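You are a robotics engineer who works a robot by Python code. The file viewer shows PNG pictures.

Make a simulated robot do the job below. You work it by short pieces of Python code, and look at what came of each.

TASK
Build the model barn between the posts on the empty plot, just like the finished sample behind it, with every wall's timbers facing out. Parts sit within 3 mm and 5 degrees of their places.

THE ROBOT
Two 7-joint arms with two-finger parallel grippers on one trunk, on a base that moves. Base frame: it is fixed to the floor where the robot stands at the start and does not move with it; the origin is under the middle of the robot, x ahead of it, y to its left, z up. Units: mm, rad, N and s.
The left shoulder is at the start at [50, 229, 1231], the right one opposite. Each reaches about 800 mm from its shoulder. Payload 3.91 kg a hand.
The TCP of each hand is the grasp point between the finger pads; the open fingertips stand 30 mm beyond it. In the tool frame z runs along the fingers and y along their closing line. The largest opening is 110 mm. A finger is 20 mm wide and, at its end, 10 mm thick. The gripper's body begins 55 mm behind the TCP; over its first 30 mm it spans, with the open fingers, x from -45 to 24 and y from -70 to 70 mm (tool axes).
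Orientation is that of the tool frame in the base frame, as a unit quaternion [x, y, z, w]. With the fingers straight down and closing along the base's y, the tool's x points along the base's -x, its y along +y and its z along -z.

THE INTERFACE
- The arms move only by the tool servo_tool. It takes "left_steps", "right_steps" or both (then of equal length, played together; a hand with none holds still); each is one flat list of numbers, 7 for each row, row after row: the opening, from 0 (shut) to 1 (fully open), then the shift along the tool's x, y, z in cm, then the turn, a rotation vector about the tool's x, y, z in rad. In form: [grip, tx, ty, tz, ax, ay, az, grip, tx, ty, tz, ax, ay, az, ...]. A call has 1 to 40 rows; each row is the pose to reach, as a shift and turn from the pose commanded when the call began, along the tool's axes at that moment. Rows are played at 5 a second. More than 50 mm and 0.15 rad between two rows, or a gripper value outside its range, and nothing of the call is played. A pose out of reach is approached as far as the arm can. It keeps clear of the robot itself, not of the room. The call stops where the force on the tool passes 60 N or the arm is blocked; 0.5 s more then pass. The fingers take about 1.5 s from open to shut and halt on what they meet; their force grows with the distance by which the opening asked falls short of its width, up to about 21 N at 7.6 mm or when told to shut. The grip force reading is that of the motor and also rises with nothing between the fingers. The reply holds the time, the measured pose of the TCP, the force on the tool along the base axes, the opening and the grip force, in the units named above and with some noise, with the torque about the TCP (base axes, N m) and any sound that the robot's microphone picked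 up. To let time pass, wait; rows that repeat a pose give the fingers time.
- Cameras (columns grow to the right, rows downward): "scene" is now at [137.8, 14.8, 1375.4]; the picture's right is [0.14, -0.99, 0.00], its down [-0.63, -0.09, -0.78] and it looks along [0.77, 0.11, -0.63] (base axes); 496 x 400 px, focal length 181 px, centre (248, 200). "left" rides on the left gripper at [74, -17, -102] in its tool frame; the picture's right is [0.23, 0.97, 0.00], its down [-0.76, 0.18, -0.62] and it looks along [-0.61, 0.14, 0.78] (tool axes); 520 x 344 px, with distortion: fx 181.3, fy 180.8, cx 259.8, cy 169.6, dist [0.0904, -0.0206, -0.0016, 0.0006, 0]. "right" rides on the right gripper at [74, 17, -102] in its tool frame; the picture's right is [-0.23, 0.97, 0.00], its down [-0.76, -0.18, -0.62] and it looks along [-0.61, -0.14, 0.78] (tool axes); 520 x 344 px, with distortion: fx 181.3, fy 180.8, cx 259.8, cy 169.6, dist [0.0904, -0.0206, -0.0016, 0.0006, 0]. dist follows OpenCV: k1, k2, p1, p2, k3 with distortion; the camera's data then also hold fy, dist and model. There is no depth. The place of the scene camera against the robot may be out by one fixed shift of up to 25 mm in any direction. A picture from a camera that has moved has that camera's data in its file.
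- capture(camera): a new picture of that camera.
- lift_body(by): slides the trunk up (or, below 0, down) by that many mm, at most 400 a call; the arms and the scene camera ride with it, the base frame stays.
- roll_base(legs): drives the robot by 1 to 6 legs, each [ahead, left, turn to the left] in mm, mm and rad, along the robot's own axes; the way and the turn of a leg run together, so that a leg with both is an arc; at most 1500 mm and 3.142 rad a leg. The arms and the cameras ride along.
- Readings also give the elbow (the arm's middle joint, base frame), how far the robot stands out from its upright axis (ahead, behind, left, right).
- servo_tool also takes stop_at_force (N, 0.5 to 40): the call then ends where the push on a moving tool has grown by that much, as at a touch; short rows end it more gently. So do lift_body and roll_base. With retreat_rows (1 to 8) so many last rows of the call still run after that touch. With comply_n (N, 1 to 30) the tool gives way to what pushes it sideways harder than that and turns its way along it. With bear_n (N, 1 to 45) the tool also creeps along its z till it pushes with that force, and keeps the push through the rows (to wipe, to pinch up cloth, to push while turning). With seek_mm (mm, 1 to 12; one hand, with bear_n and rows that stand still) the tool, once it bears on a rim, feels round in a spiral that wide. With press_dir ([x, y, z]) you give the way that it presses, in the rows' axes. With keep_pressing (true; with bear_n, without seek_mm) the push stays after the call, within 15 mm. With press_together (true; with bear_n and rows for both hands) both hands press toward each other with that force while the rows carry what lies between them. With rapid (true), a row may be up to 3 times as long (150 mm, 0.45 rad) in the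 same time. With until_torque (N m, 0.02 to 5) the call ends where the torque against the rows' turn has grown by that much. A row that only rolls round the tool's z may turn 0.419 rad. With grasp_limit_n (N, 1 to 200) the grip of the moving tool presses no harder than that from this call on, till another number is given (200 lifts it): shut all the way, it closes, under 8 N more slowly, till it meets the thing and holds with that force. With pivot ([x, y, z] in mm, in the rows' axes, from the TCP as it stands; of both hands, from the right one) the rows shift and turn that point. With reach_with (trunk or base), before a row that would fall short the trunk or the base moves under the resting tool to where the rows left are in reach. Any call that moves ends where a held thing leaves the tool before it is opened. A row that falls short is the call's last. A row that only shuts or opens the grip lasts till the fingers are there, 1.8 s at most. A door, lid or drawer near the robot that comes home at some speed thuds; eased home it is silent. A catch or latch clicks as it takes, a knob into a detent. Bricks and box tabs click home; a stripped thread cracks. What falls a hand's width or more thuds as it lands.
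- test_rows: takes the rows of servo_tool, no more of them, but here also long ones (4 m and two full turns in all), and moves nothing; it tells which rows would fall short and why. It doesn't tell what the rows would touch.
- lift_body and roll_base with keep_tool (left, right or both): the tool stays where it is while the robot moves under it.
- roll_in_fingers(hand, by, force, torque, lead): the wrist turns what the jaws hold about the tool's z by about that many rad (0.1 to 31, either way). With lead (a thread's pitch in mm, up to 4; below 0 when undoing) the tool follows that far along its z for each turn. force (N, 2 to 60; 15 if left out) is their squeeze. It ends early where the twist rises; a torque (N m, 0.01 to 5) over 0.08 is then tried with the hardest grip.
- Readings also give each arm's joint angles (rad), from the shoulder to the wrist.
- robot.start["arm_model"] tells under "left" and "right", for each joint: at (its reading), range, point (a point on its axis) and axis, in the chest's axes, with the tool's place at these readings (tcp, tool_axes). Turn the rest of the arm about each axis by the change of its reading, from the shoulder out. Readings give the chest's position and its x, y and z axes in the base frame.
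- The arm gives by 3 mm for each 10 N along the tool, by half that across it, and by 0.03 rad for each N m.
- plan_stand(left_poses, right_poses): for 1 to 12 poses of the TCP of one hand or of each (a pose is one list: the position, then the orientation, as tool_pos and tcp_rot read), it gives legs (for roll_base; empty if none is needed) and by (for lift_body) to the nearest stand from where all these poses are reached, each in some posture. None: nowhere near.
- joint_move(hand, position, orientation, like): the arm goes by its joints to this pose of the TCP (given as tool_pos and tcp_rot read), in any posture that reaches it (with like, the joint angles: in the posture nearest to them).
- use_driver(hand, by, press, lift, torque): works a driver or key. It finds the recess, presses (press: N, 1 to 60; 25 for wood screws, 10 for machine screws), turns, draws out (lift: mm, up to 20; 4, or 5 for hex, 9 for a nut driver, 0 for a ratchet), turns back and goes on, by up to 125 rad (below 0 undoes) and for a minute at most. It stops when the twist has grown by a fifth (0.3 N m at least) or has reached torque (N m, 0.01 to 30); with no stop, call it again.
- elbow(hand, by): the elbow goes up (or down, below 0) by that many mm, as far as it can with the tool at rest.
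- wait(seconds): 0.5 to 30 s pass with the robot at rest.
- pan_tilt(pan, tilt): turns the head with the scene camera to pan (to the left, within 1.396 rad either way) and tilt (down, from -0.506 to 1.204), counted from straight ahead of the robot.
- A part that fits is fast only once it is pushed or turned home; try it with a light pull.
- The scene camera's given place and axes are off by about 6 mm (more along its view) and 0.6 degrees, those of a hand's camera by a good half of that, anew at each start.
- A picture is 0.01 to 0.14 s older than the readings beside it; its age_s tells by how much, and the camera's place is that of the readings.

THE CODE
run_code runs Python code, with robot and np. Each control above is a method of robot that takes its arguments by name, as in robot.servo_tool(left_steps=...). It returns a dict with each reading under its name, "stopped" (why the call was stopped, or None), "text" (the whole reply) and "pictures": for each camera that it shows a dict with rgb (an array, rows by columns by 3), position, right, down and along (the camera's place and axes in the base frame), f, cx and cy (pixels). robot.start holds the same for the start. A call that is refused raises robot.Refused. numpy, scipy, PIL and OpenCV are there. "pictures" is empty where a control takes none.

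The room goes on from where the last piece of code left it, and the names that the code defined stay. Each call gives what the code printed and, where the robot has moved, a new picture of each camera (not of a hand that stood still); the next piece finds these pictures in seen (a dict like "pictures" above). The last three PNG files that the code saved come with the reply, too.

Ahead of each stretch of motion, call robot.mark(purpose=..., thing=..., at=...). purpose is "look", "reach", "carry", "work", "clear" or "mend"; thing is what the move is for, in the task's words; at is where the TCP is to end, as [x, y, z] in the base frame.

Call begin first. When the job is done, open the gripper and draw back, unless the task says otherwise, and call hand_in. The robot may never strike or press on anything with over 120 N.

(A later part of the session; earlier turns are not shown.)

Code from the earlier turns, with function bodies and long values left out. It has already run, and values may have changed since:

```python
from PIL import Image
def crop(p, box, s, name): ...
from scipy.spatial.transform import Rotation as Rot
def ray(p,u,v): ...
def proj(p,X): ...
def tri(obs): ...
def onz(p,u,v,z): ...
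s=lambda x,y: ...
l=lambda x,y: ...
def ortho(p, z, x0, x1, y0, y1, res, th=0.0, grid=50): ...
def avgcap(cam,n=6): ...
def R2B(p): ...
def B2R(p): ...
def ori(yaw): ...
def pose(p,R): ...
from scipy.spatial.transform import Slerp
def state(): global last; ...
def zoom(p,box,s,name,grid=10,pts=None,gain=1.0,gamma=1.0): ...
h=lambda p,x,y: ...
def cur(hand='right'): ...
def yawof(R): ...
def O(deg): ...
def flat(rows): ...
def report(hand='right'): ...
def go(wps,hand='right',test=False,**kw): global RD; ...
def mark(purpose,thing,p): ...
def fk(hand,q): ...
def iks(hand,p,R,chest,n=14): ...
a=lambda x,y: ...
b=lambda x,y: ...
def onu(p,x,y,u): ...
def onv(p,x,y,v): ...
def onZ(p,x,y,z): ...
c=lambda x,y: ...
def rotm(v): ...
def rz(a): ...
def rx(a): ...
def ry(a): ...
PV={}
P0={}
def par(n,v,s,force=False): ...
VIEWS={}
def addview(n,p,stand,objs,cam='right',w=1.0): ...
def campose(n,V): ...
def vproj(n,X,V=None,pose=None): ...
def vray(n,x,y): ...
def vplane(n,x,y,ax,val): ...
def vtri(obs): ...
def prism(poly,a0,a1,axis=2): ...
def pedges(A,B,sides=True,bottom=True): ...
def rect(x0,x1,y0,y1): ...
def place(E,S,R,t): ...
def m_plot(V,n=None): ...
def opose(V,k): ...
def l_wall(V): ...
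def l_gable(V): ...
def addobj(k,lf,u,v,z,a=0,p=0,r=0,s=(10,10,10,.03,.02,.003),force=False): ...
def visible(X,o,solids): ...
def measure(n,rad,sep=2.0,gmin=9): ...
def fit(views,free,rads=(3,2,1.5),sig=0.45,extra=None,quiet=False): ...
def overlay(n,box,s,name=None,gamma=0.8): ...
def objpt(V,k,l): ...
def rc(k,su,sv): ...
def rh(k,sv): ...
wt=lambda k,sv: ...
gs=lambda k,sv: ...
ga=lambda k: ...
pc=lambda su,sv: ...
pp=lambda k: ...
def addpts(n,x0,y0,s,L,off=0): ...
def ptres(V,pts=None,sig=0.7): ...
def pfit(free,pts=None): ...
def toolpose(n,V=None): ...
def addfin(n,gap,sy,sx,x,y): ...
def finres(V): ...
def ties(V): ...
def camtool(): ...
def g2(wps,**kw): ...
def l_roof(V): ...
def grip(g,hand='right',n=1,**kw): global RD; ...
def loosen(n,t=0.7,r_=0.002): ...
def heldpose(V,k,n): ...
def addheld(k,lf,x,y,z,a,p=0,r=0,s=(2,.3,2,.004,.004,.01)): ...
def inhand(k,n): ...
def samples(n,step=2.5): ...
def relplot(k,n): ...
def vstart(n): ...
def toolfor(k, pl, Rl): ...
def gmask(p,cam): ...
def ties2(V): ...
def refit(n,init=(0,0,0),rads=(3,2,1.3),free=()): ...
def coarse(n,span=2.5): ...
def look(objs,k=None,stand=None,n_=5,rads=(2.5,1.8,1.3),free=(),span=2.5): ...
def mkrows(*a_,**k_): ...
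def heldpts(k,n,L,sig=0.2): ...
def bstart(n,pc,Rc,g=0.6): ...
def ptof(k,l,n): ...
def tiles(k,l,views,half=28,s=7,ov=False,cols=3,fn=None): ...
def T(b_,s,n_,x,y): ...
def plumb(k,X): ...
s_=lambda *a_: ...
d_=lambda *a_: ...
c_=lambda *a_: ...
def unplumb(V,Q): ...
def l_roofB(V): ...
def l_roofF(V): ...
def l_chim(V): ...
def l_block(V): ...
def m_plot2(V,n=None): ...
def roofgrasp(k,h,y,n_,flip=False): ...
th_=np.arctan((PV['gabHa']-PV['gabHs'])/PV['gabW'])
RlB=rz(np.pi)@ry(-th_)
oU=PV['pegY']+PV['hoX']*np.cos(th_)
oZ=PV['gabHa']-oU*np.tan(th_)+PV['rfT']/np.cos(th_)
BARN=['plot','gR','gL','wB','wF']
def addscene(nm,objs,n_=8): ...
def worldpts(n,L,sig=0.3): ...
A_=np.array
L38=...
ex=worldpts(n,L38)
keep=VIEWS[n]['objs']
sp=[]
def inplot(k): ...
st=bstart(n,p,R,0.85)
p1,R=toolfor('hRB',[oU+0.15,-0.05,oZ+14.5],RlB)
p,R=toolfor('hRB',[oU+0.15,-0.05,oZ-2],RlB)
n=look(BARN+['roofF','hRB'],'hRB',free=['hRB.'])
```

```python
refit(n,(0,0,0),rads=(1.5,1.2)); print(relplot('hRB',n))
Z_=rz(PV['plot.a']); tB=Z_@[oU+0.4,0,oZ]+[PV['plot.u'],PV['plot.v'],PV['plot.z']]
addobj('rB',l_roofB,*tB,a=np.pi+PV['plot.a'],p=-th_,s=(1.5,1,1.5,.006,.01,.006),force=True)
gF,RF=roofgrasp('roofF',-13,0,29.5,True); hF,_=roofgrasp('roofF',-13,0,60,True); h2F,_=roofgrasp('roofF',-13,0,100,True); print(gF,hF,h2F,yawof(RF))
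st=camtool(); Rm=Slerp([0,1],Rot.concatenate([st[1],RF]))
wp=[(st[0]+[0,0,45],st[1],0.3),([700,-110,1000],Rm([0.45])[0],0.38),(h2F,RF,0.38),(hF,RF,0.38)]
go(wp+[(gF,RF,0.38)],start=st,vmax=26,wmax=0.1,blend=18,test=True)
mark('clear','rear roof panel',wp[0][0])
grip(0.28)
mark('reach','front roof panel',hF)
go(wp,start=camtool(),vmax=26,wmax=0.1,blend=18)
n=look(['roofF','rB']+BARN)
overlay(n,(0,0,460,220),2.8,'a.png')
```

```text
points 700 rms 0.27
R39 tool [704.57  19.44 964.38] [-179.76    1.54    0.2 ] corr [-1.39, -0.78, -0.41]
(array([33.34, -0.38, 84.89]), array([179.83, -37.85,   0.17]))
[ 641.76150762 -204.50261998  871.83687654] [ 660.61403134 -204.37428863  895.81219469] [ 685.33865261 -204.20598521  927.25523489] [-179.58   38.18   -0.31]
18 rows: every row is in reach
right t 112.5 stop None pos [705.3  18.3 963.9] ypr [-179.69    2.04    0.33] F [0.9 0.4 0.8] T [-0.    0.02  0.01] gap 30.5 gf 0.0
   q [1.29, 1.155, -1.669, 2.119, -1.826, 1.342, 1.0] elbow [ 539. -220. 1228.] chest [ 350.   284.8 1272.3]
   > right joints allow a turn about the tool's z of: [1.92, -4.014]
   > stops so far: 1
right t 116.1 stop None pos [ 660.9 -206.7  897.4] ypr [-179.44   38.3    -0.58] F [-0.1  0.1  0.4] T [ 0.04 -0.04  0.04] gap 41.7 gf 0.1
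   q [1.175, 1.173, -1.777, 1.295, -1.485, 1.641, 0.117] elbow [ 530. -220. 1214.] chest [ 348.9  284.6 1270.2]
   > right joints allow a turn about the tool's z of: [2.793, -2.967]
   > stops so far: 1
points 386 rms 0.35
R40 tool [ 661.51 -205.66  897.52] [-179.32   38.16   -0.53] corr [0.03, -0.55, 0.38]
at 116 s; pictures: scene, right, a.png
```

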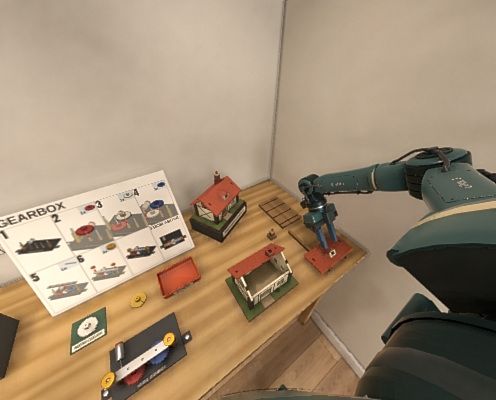

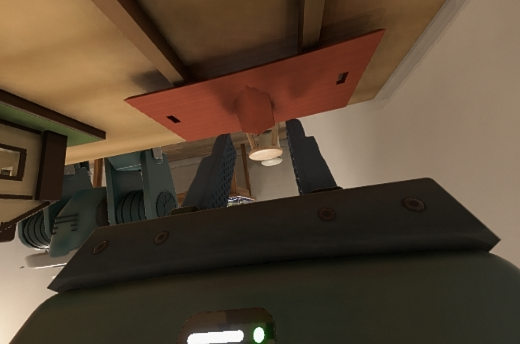

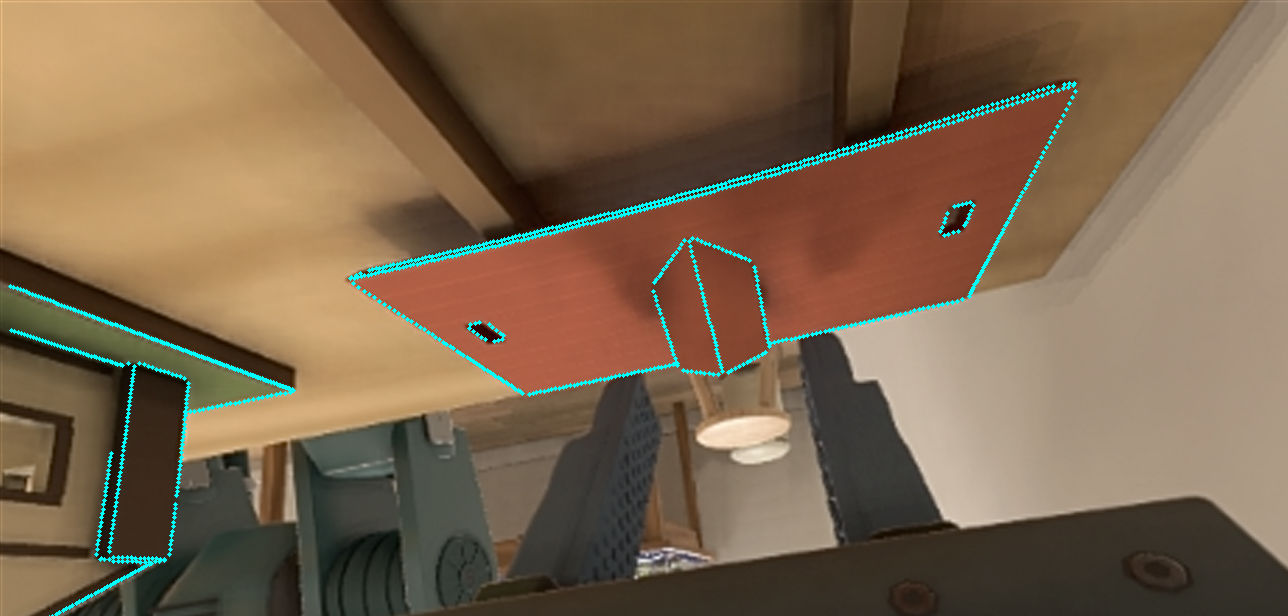

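```python
mark('reach','front roof panel',gF)
go([(gF,RF,0.35)],start=bstart(n,hF,RF,0.7),vmax=5,ease=False,stop_at_force=4)
n=look(['roofF','rB']+BARN)
print('tcp in plumb frame',plumb('roofF',toolpose(n)[1]))
overlay(n,(0,0,460,220),2.8,'a.png')
```

```text
right t 117.8 stop None pos [ 641.9 -207.1  871.6] ypr [-179.44   38.3    -0.58] F [-0.2 -0.   1.6] T [0.   0.01 0.01] gap 39.6 gf 0.0
   q [1.114, 1.182, -1.791, 1.306, -1.491, 1.566, 0.12] elbow [ 524. -223. 1208.] chest [ 348.9  284.6 1270.2]
   > right joints allow a turn about the tool's z of: [2.793, -3.142]
   > stops so far: 1
points 523 rms 0.37
R41 tool [ 642.08 -205.93  872.19] [-179.47   38.13   -0.43] corr [-0.16, 0.02, -0.19]
tcp in plumb frame [-13.2  -1.4  29.9]
at 118 s; pictures: scene, right, a.png
```

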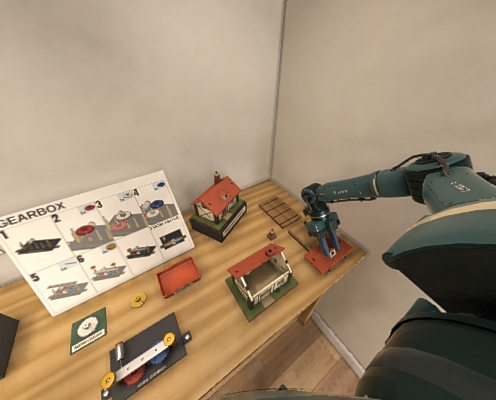

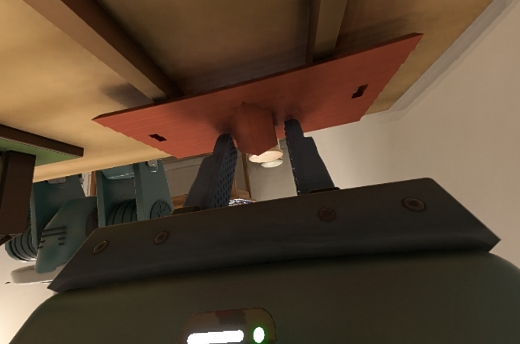

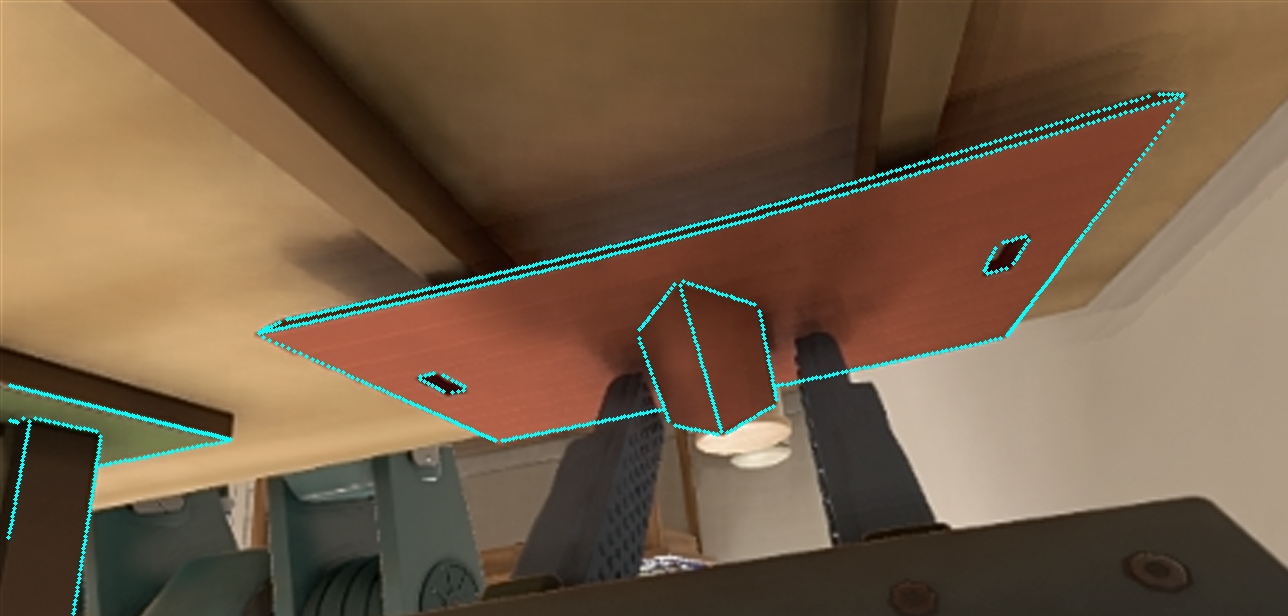

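```python
grip(0.0)
PV['roofF.v']-=1.3; P0['roofF.v']=PV['roofF.v']
n=look(['roofF','rB']+BARN,free=['roofF.'])
t_,e_=inhand('roofF',n); print(t_,np.degrees(e_))
addheld('hRF',l_roofF,*t_,*e_,s=(1.5,1.5,1.5,.02,.03,.03))
overlay(n,(0,0,460,220),2.8,'b.png')
st=vstart(n)
mark('carry','front roof panel',st[0]+[0,0,30])
go([(st[0]+[0,2,30],st[1],0)],start=st,vmax=10)
n=look(['hRF','rB']+BARN,free=['hRF.'])
print(np.degrees([PV['hRF.'+k] for k in 'apr']))
overlay(n,(0,0,460,220),2.8,'a.png')
```

```text
right t 118.6 stop None pos [ 640.6 -206.4  871.2] ypr [-179.51   38.25   -0.43] F [-0.3 -0.1  0.9] T [ 0.    0.01 -0.02] gap 29.2 gf 20.4
   q [1.112, 1.183, -1.791, 1.311, -1.491, 1.566, 0.122] elbow [ 525. -223. 1208.] chest [ 349.1  284.6 1270.2]
   > right joints allow a turn about the tool's z of: [2.793, -3.142]
   > stops so far: 1
points 525 rms 0.32
roofF.u 634.38(0.51), roofF.v -204.85(0.64), roofF.z 841.47(0.38), roofF.a 0.0076(0.0028), roofF.p 0.0012(0.0017), roofF.r -0.0012(0.0016)
R42 tool [ 641.57 -204.73  872.76] [-179.29   38.14   -0.67] corr [0.23, 0.37, 0.48]
[-13.67109901  -0.0729675  -29.04344512] [179.84197793 -38.07545071   0.25483486]
right t 120.3 stop None pos [ 641.3 -204.1  901.5] ypr [-179.44   38.3    -0.58] F [-0.3  0.4  0.1] T [-0.03  0.01 -0.03] gap 29.2 gf 20.8
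   q [1.164, 1.239, -1.768, 1.396, -1.499, 1.634, 0.154] elbow [ 511. -230. 1221.] chest [ 349.   284.5 1270.2]
   > right joints allow a turn about the tool's z of: [2.793, -3.142]
   > stops so far: 1
points 570 rms 0.37
hRF.u -13.48(0.10), hRF.v -0.12(0.15), hRF.z -29.20(0.16), hRF.a 3.1363(0.0031), hRF.p -0.6621(0.0023), hRF.r 0.0068(0.0036)
R43 tool [ 641.36 -202.51  902.06] [-179.43   38.13   -0.57] corr [-1.17, 0.53, 0.11]
[179.69510367 -37.93414017   0.39122178]
at 120 s; pictures: scene, right, b.png, a.png
```

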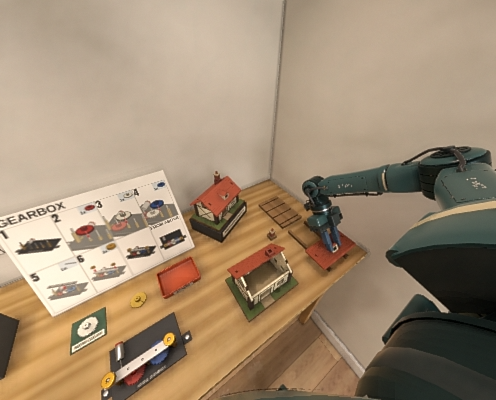

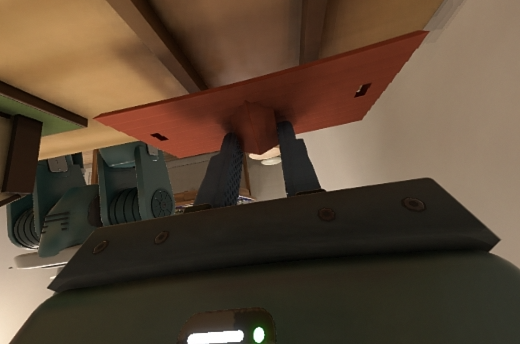

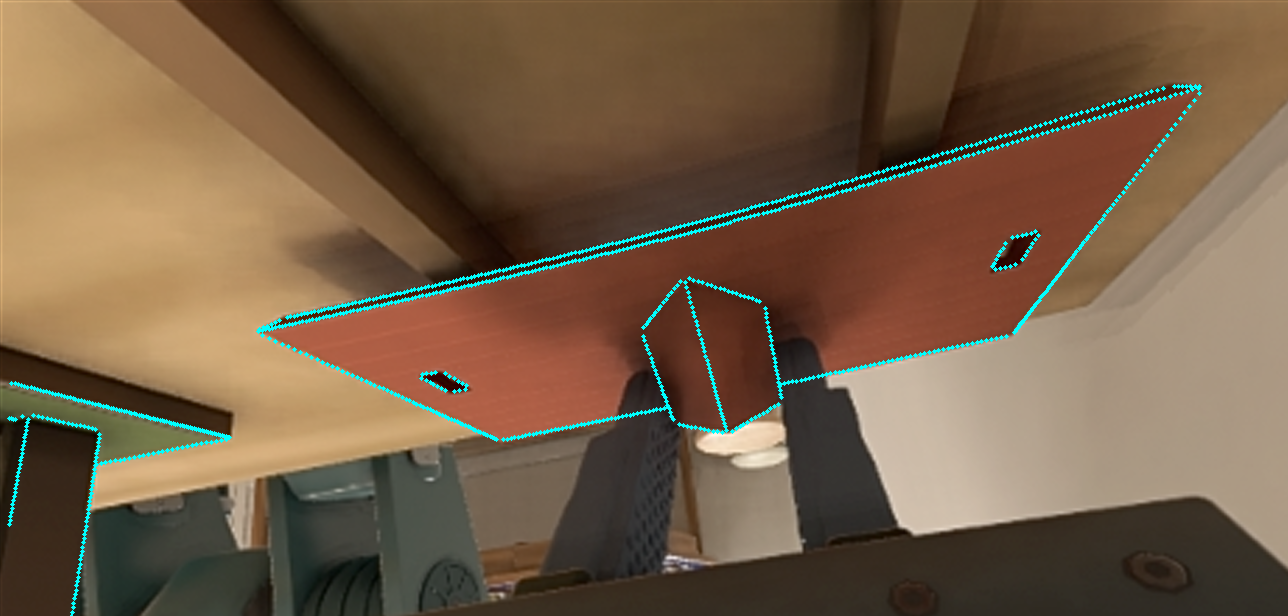

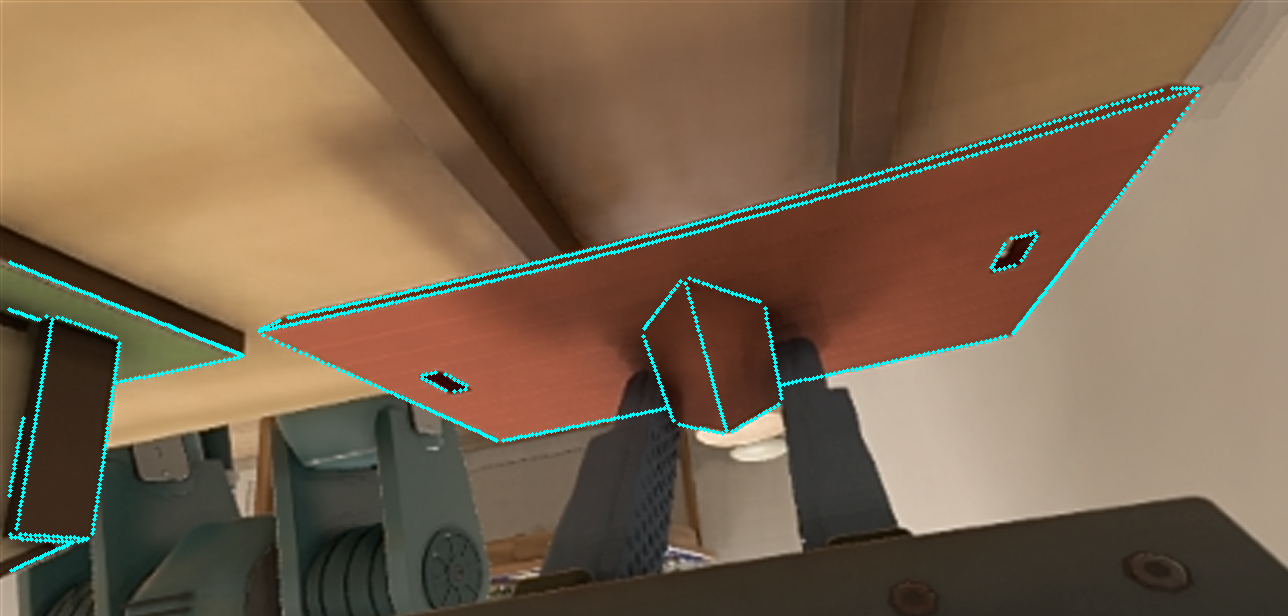

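```python
RlF=ry(-th_)
p,R=toolfor('hRF',[-oU+0.2,0,oZ+17],RlF); print(p,yawof(R))
st=vstart(n); Rm=Slerp([0,1],Rot.concatenate([st[1],R]))
wp=[([641,-192,955],Rm([0.5])[0],0),([p[0]-2,-135,p[2]+26],R,0),(p+[-1,0,22],R,0),(p,R,0)]
go(wp+[(p-[0,0,19],R,0)],start=st,vmax=22,wmax=0.08,blend=15,test=True)
mark('carry','front roof panel',p)
go(wp,start=st,vmax=22,wmax=0.08,blend=15)
n=look(BARN+['rB','hRF'],'hRF',free=['hRF.'])
overlay(n,(60,0,460,220),3.2,'a.png'); zoom(VIEWS[n]['p'],(60,0,460,220),3.2,'b.png',gamma=0.8)
```

```text
[639.8236048   55.45866634 960.58799395] [-179.63   -0.23   -0.31]
22 rows: every row is in reach
right t 125.2 stop None pos [640.7  51.9 959.1] ypr [-179.68   -0.19   -0.26] F [ 0.8  1.  -1.5] T [0.01 0.02 0.02] gap 29.2 gf 21.6
   q [1.225, 1.159, -1.714, 2.363, -2.007, 1.358, 1.265] elbow [ 537. -218. 1220.] chest [ 348.5  282.4 1271.8]
   > right joints allow a turn about the tool's z of: [1.745, -4.363]
   > stops so far: 1
points 722 rms 0.31
hRF.u -13.61(0.09), hRF.v 0.08(0.13), hRF.z -29.16(0.15), hRF.a 3.1390(0.0028), hRF.p -0.6595(0.0022), hRF.r 0.0048(0.0033)
R44 tool [640.99  54.93 958.26] [-179.62   -0.22   -0.17] corr [0.02, 0.61, -0.91]
  held in plot [-31.39  -0.67  98.58] [  0.06 -38.01   0.06]
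at 125 s; pictures: scene, right, a.png, b.png
```

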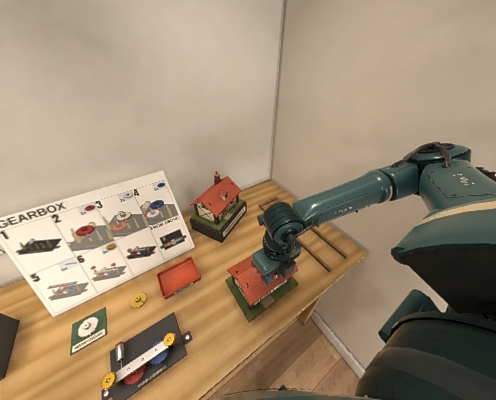

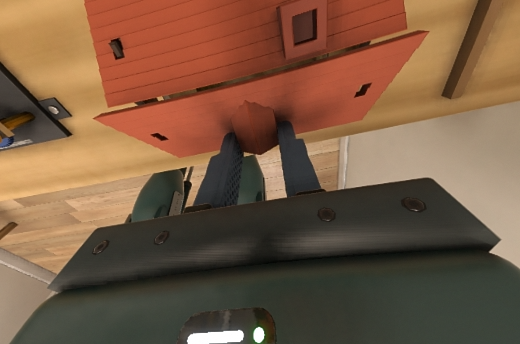

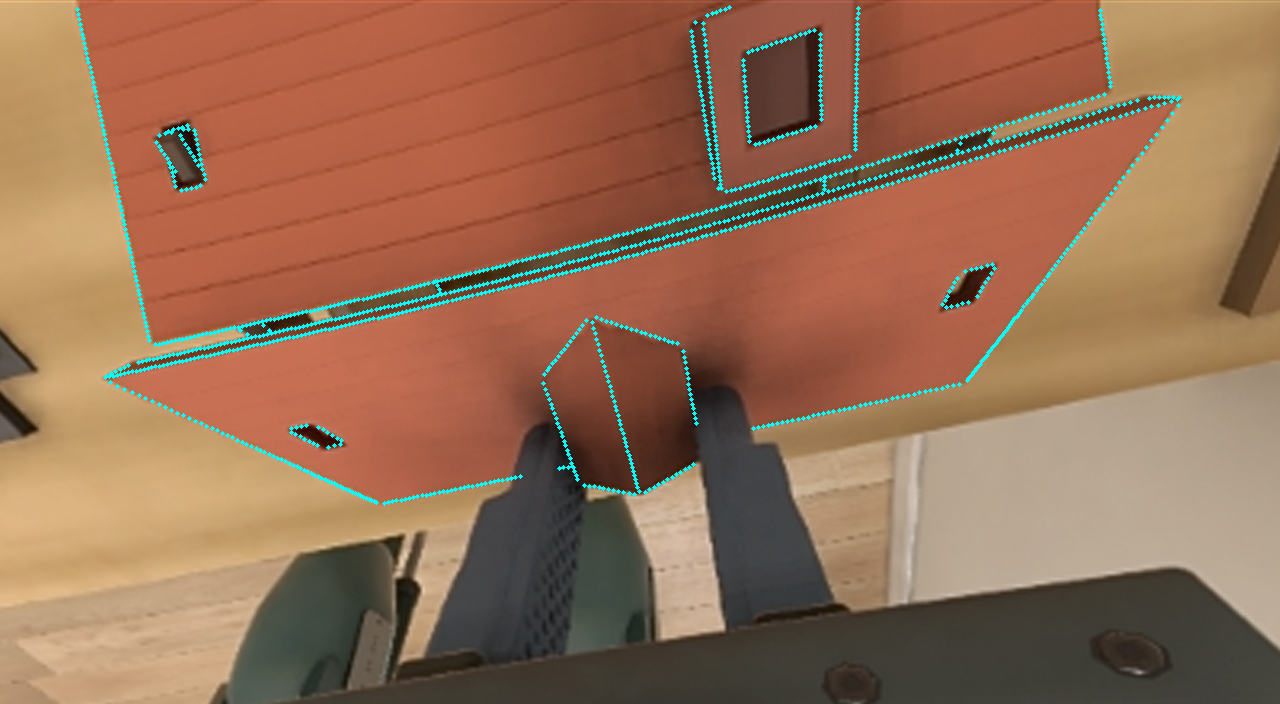

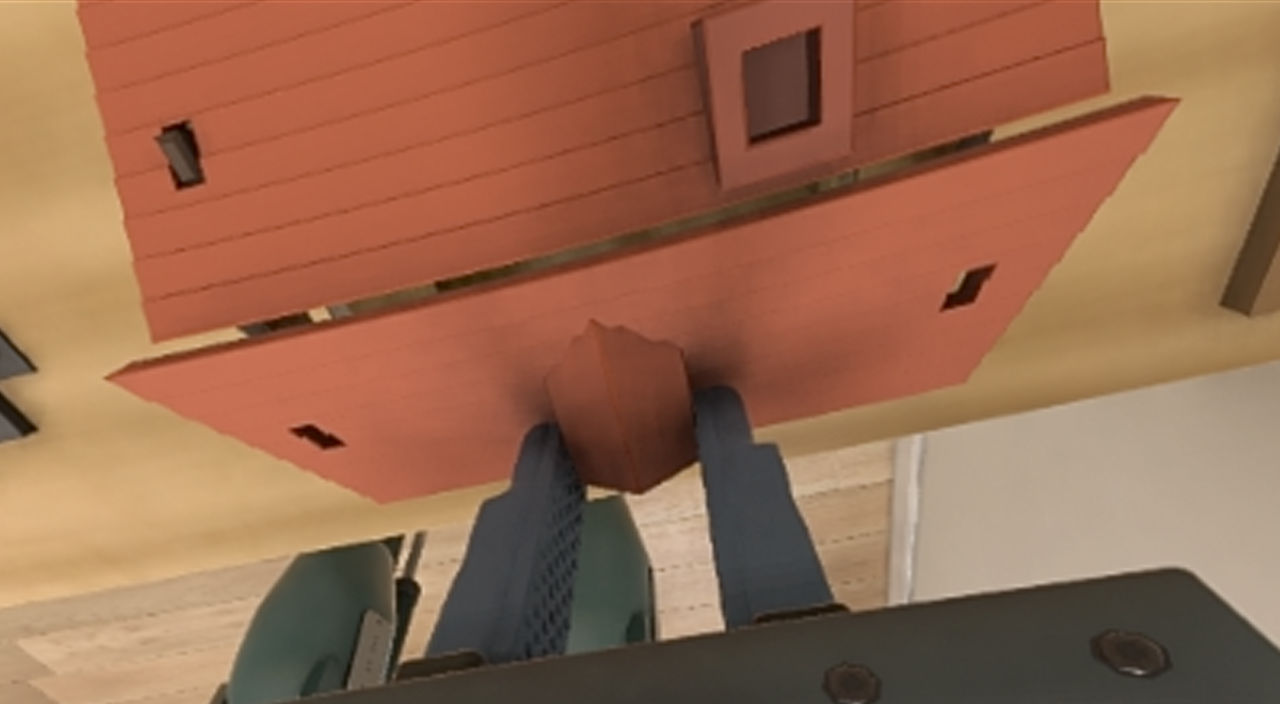

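```python
st=bstart(n,p,R,0.8)
p1,R=toolfor('hRF',[-oU+0.1,0,oZ+14],RlF); p,R=toolfor('hRF',[-oU+0.1,0,oZ-2.5],RlF)
mark('carry','front roof panel',p)
go([(p1,R,0),(p,R,0)],start=st,vmax=1.2,blend=0.3,ease=False,stop_at_force=3)
n=look(BARN+['rB','hRF'],'hRF',free=['hRF.'])
print(oZ)
zoom(VIEWS[n]['p'],(80,0,450,190),3.5,'a.png',gamma=0.7)
```

```text
right t 128.9 stop stopped in row 16 (right hand): the force on the tool changed by as much as was asked; the commanded pose now lies on the row's line, as far along as the tool got pos [640.   52.7 944.8] ypr [-179.68   -0.08   -0.24] F [-1.8  0.1 -0.1] T [-0.05  0.08 -0.02] gap 29.2 gf 21.0
   q [1.19, 1.143, -1.728, 2.34, -2.049, 1.335, 1.272] elbow [ 537. -216. 1215.] chest [ 348.4  282.6 1271.8]
   > right joints allow a turn about the tool's z of: [1.745, -4.363]
   > stops so far: 1
   > stopped in row 16 (right hand): the force on the tool changed by as much as was asked; the commanded pose now lies on the row's line, as far along as the tool got
points 527 rms 0.28
hRF.u -13.47(0.09), hRF.v 0.09(0.12), hRF.z -29.29(0.15), hRF.a 3.1397(0.0027), hRF.p -0.6549(0.0021), hRF.r 0.0035(0.0031)
R45 tool [639.61  55.65 944.09] [-179.7    -0.24   -0.23] corr [-1.14, -0.04, -1.03]
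  held in plot [-32.88   0.01  84.29] [  0.06 -37.76  -0.09]
83.86931645508105
at 129 s; pictures: scene, right, a.png
```

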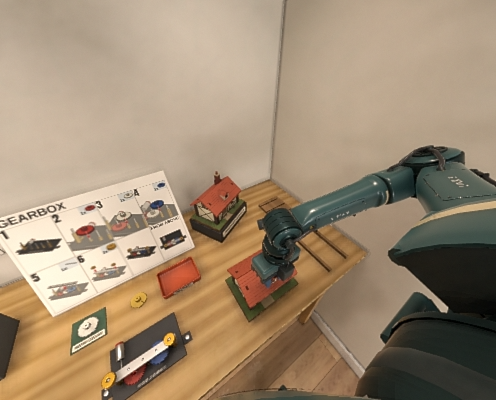

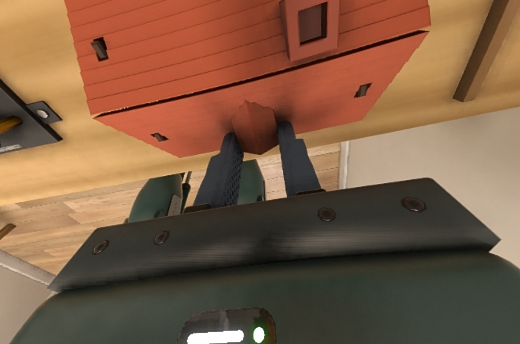

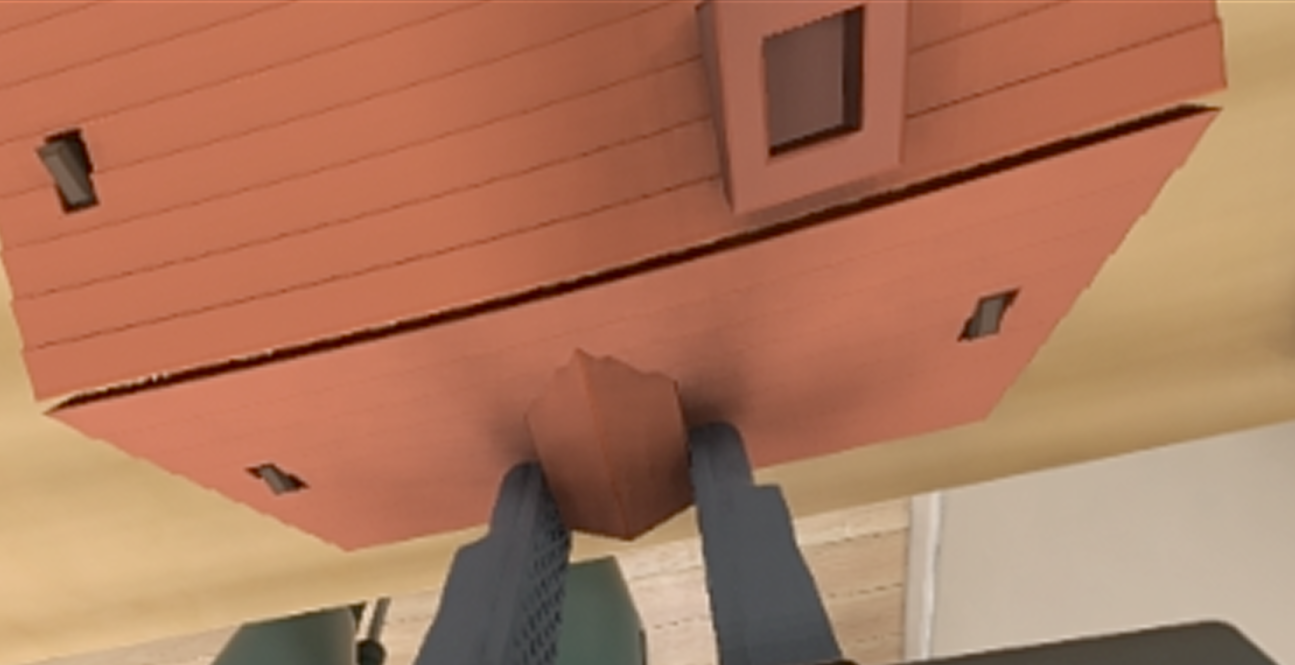

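```python
tF=Z_@[-oU-0.1,0,oZ]+[PV['plot.u'],PV['plot.v'],PV['plot.z']]
addobj('rF',l_roofF,*tF,a=PV['plot.a'],p=-th_,s=(1.5,1,1.5,.006,.01,.006),force=True)
RC=O(-179.7); gC=np.array([PV['chim.u'],PV['chim.v'],869.5]); hC=gC+[0,0,42]
st=vstart(n)
wp=[(st[0]+[0,0,58],st[1],0.38),([770,-60,995],RC,0.3),(hC+[0,0,35],RC,0.28),(hC,RC,0.28)]
go(wp+[(gC,RC,0.28)],start=st,vmax=28,blend=16,test=True)
mark('clear','front roof panel',wp[0][0])
grip(0.37)
mark('reach','chimney',hC)
go(wp,start=st,vmax=28,blend=16)
n=look(BARN+['rB','rF','chim','block'])
overlay(n,(0,0,400,220),3.2,'a.png'); zoom(VIEWS[n]['p'],(215,80,305,170),10,'b.png',gamma=0.8)
```

```text
17 rows: every row is in reach
right t 129.4 stop None pos [641.9  52.4 945.4] ypr [-179.68   -0.08   -0.24] F [-0.2  0.4 -0.3] T [-0.04 -0.01  0.  ] gap 41.0 gf 0.0
   q [1.192, 1.143, -1.728, 2.337, -2.046, 1.333, 1.269] elbow [ 537. -216. 1215.] chest [ 348.5  282.5 1271.8]
   > right joints allow a turn about the tool's z of: [1.745, -4.363]
   > stops so far: 1
right t 132.8 stop None pos [809.4 -87.6 912.4] ypr [-179.79    0.13   -0.09] F [-0.  -0.1  0.4] T [-0.01 -0.01  0.  ] gap 30.8 gf 0.0
   q [1.236, 1.082, -1.649, 1.553, -1.73, 1.197, 0.511] elbow [ 556. -207. 1214.] chest [ 348.3  284.4 1270.1]
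   > right joints allow a turn about the tool's z of: [2.443, -3.491]
   > stops so far: 1
points 203 rms 0.39
R46 tool [808.6  -86.08 911.87] [-179.78    0.05    0.03] corr [-0.65, 0.33, -0.5]
at 133 s; pictures: scene, right, a.png, b.png
```

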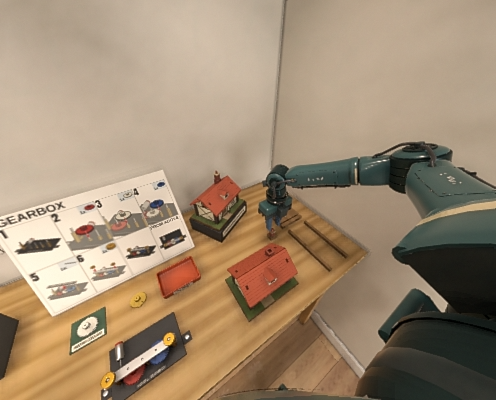

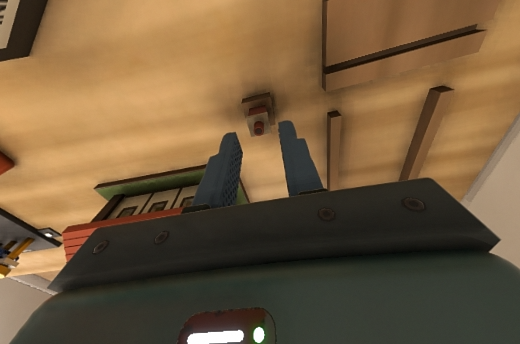

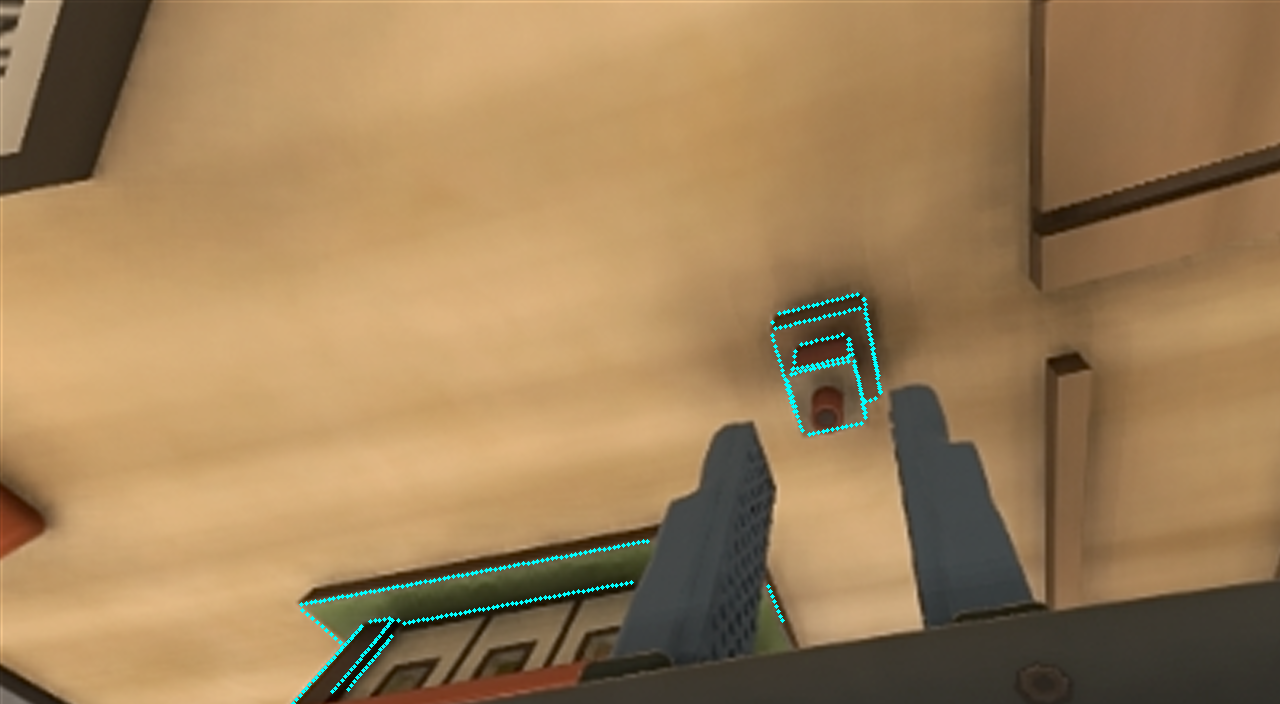

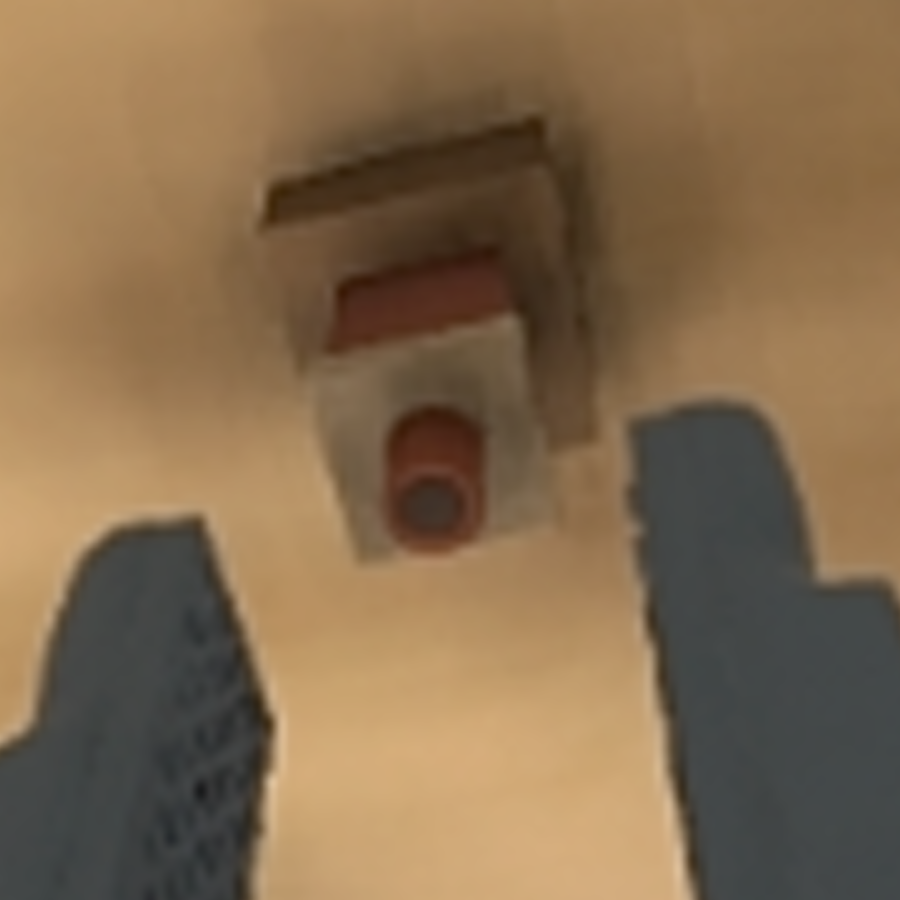

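```python
mark('reach','chimney',gC)
go([(gC,RC,0.25)],start=bstart(n,hC,RC,0.7),vmax=14)
n=look(['plot','chim','block'])
print(inhand('chim',n))
Image.fromarray(np.hstack([zoom(VIEWS[n]['p'],(220,95,295,175),8,None,gamma=0.7),overlay(n,(220,95,295,175),8,gamma=0.7)])).save('a.png')
```

```text
right t 134.5 stop None pos [807.1 -89.4 871.2] ypr [-179.79    0.24   -0.08] F [-0.6  0.3  0.2] T [-0.04  0.   -0.01] gap 27.7 gf 0.1
   q [1.161, 1.031, -1.663, 1.47, -1.751, 1.114, 0.496] elbow [ 563. -197. 1200.] chest [ 348.4  284.3 1270. ]
   > right joints allow a turn about the tool's z of: [2.443, -3.491]
   > stops so far: 1
points 132 rms 0.3
R47 tool [808.48 -87.04 872.95] [-179.8     0.01    0.08] corr [0.06, 0.66, 0.91]
(array([ -0.18352854,  -1.37052652, -51.62845835]), array([-3.14125606, -0.00020493, -0.00134775]))
at 135 s; pictures: scene, right, a.png
```

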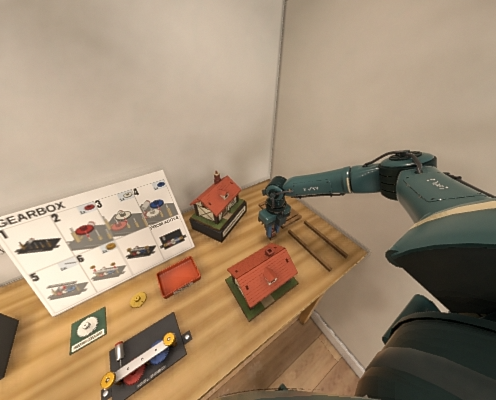

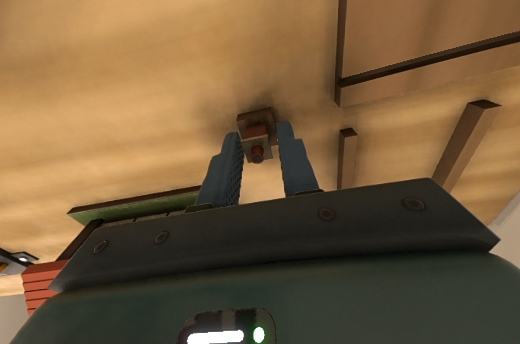

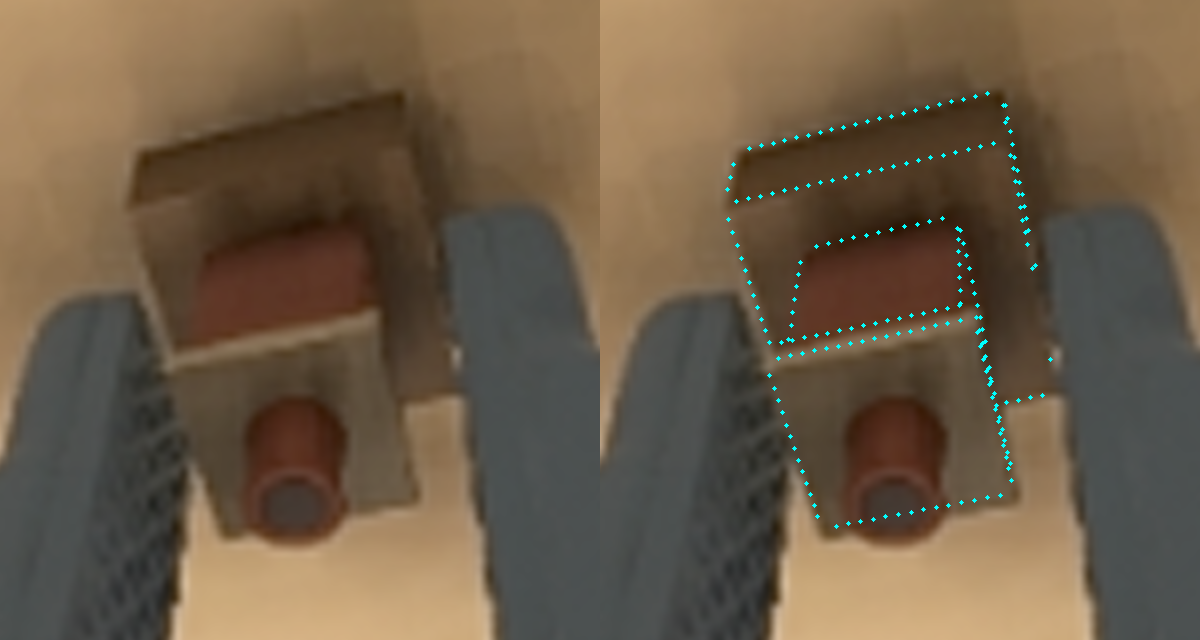

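```python
st=vstart(n)
go([(st[0]+[0.1,1.1,-2.0],st[1],0.21)],start=st,vmax=3,nmin=2,ease=False)
grip(0.0)
n=look(['plot','chim','block']); nC0=n
t_,e_=inhand('chim',n); print(t_,np.degrees(e_))
Image.fromarray(np.hstack([zoom(VIEWS[n]['p'],(220,95,295,175),8,None,gamma=0.7),overlay(n,(220,95,295,175),8,gamma=0.7)])).save('a.png')
```

```text
right t 135.2 stop None pos [808.8 -86.1 869.2] ypr [-179.79    0.24   -0.08] F [ 1.   0.4 -0.5] T [ 0.   -0.02 -0.04] gap 22.5 gf 0.0
   q [1.157, 1.025, -1.665, 1.468, -1.754, 1.11, 0.503] elbow [ 563. -197. 1193.] chest [ 348.3  284.4 1270. ]
   > right joints allow a turn about the tool's z of: [2.443, -3.491]
   > stops so far: 1
right t 135.8 stop None pos [808.7 -86.8 869.1] ypr [-179.79    0.24   -0.08] F [-0.2 -1.   1.1] T [0.   0.03 0.01] gap 18.1 gf 20.6
   q [1.157, 1.026, -1.665, 1.47, -1.754, 1.11, 0.501] elbow [ 563. -197. 1193.] chest [ 348.3  284.4 1270.1]
   > right joints allow a turn about the tool's z of: [2.443, -3.491]
   > stops so far: 1
points 114 rms 0.24
R48 tool [808.18 -85.1  870.73] [-179.84    0.1    -0.01] corr [0.28, 0.46, 1.31]
[ -0.55538626   0.49033228 -49.41062704] [-179.94208052   -0.09713521    0.01271517]
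at 136 s; pictures: scene, right, a.png
```

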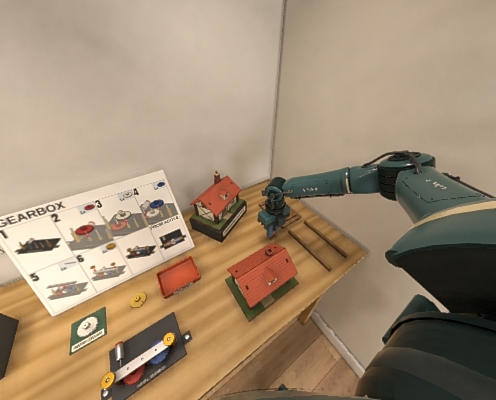

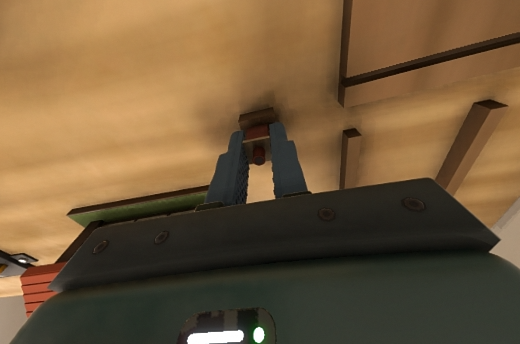

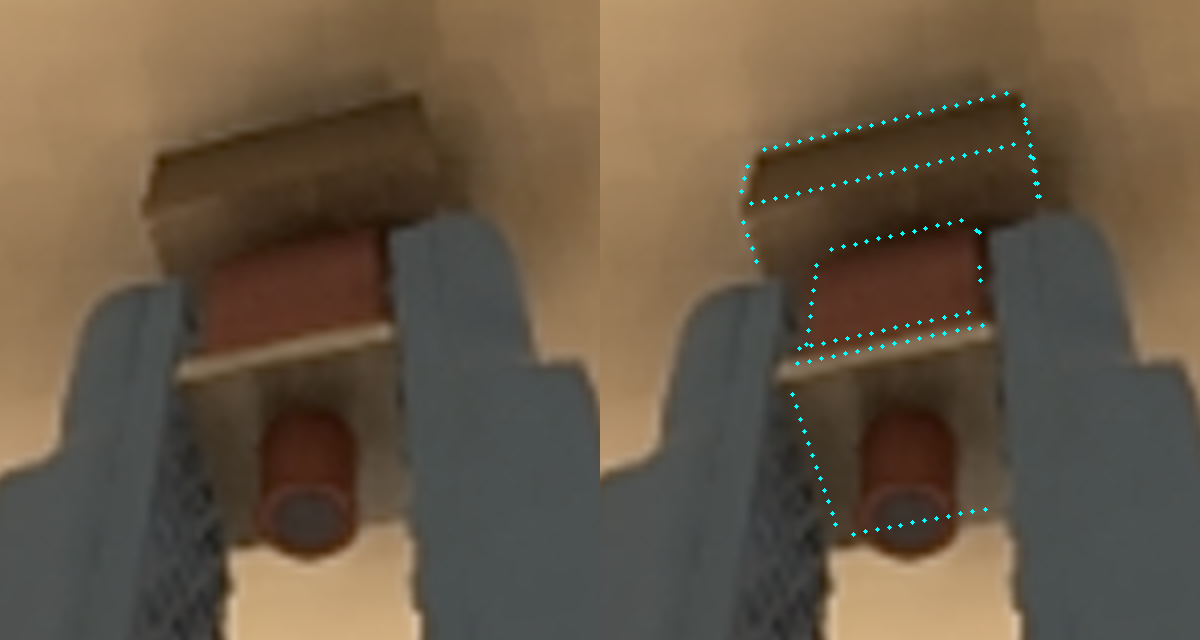

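```python
def socket():
    R_,t=opose(PV,'rB'); return R_@unplumb(PV,[PV['soH'],PV['soY'],PV['soN']])+t
so=socket(); print(so)
st=vstart(n)
p=so+[-0.5,0,(st[0][2]-834.4)+21]; R=RC
wp=[(st[0]+[0,0,50],st[1],0),([785,-65,985],R,0),(p+[8,-6,16],R,0),(p,R,0)]
go(wp,start=st,vmax=20,blend=14,test=True)
mark('carry','chimney',p)
go(wp,start=st,vmax=20,blend=14)
n=look(BARN+['rB','rF'])
overlay(n,(60,0,400,220),3.6,'a.png'); zoom(VIEWS[n]['p'],(220,85,295,175),11,'b.png',gamma=0.7)
```

```text
[700.8139634   19.66606605 947.14500339]
16 rows: every row is in reach
right t 139.4 stop None pos [ 700.7   19.5 1002.7] ypr [-179.79    0.24   -0.08] F [ 0.2 -0.1 -0.5] T [ 0.01 -0.01  0.  ] gap 18.1 gf 20.7
   q [1.326, 1.197, -1.587, 2.204, -1.787, 1.429, 1.026] elbow [ 532. -222. 1238.] chest [ 348.7  283.2 1272.3]
   > right joints allow a turn about the tool's z of: [1.92, -4.014]
   > stops so far: 1
points 246 rms 0.4
R49 tool [ 699.8    21.13 1001.26] [-179.76    0.29    0.01] corr [-0.29, 0.08, -0.42]
at 139 s; pictures: scene, right, a.png, b.png
```

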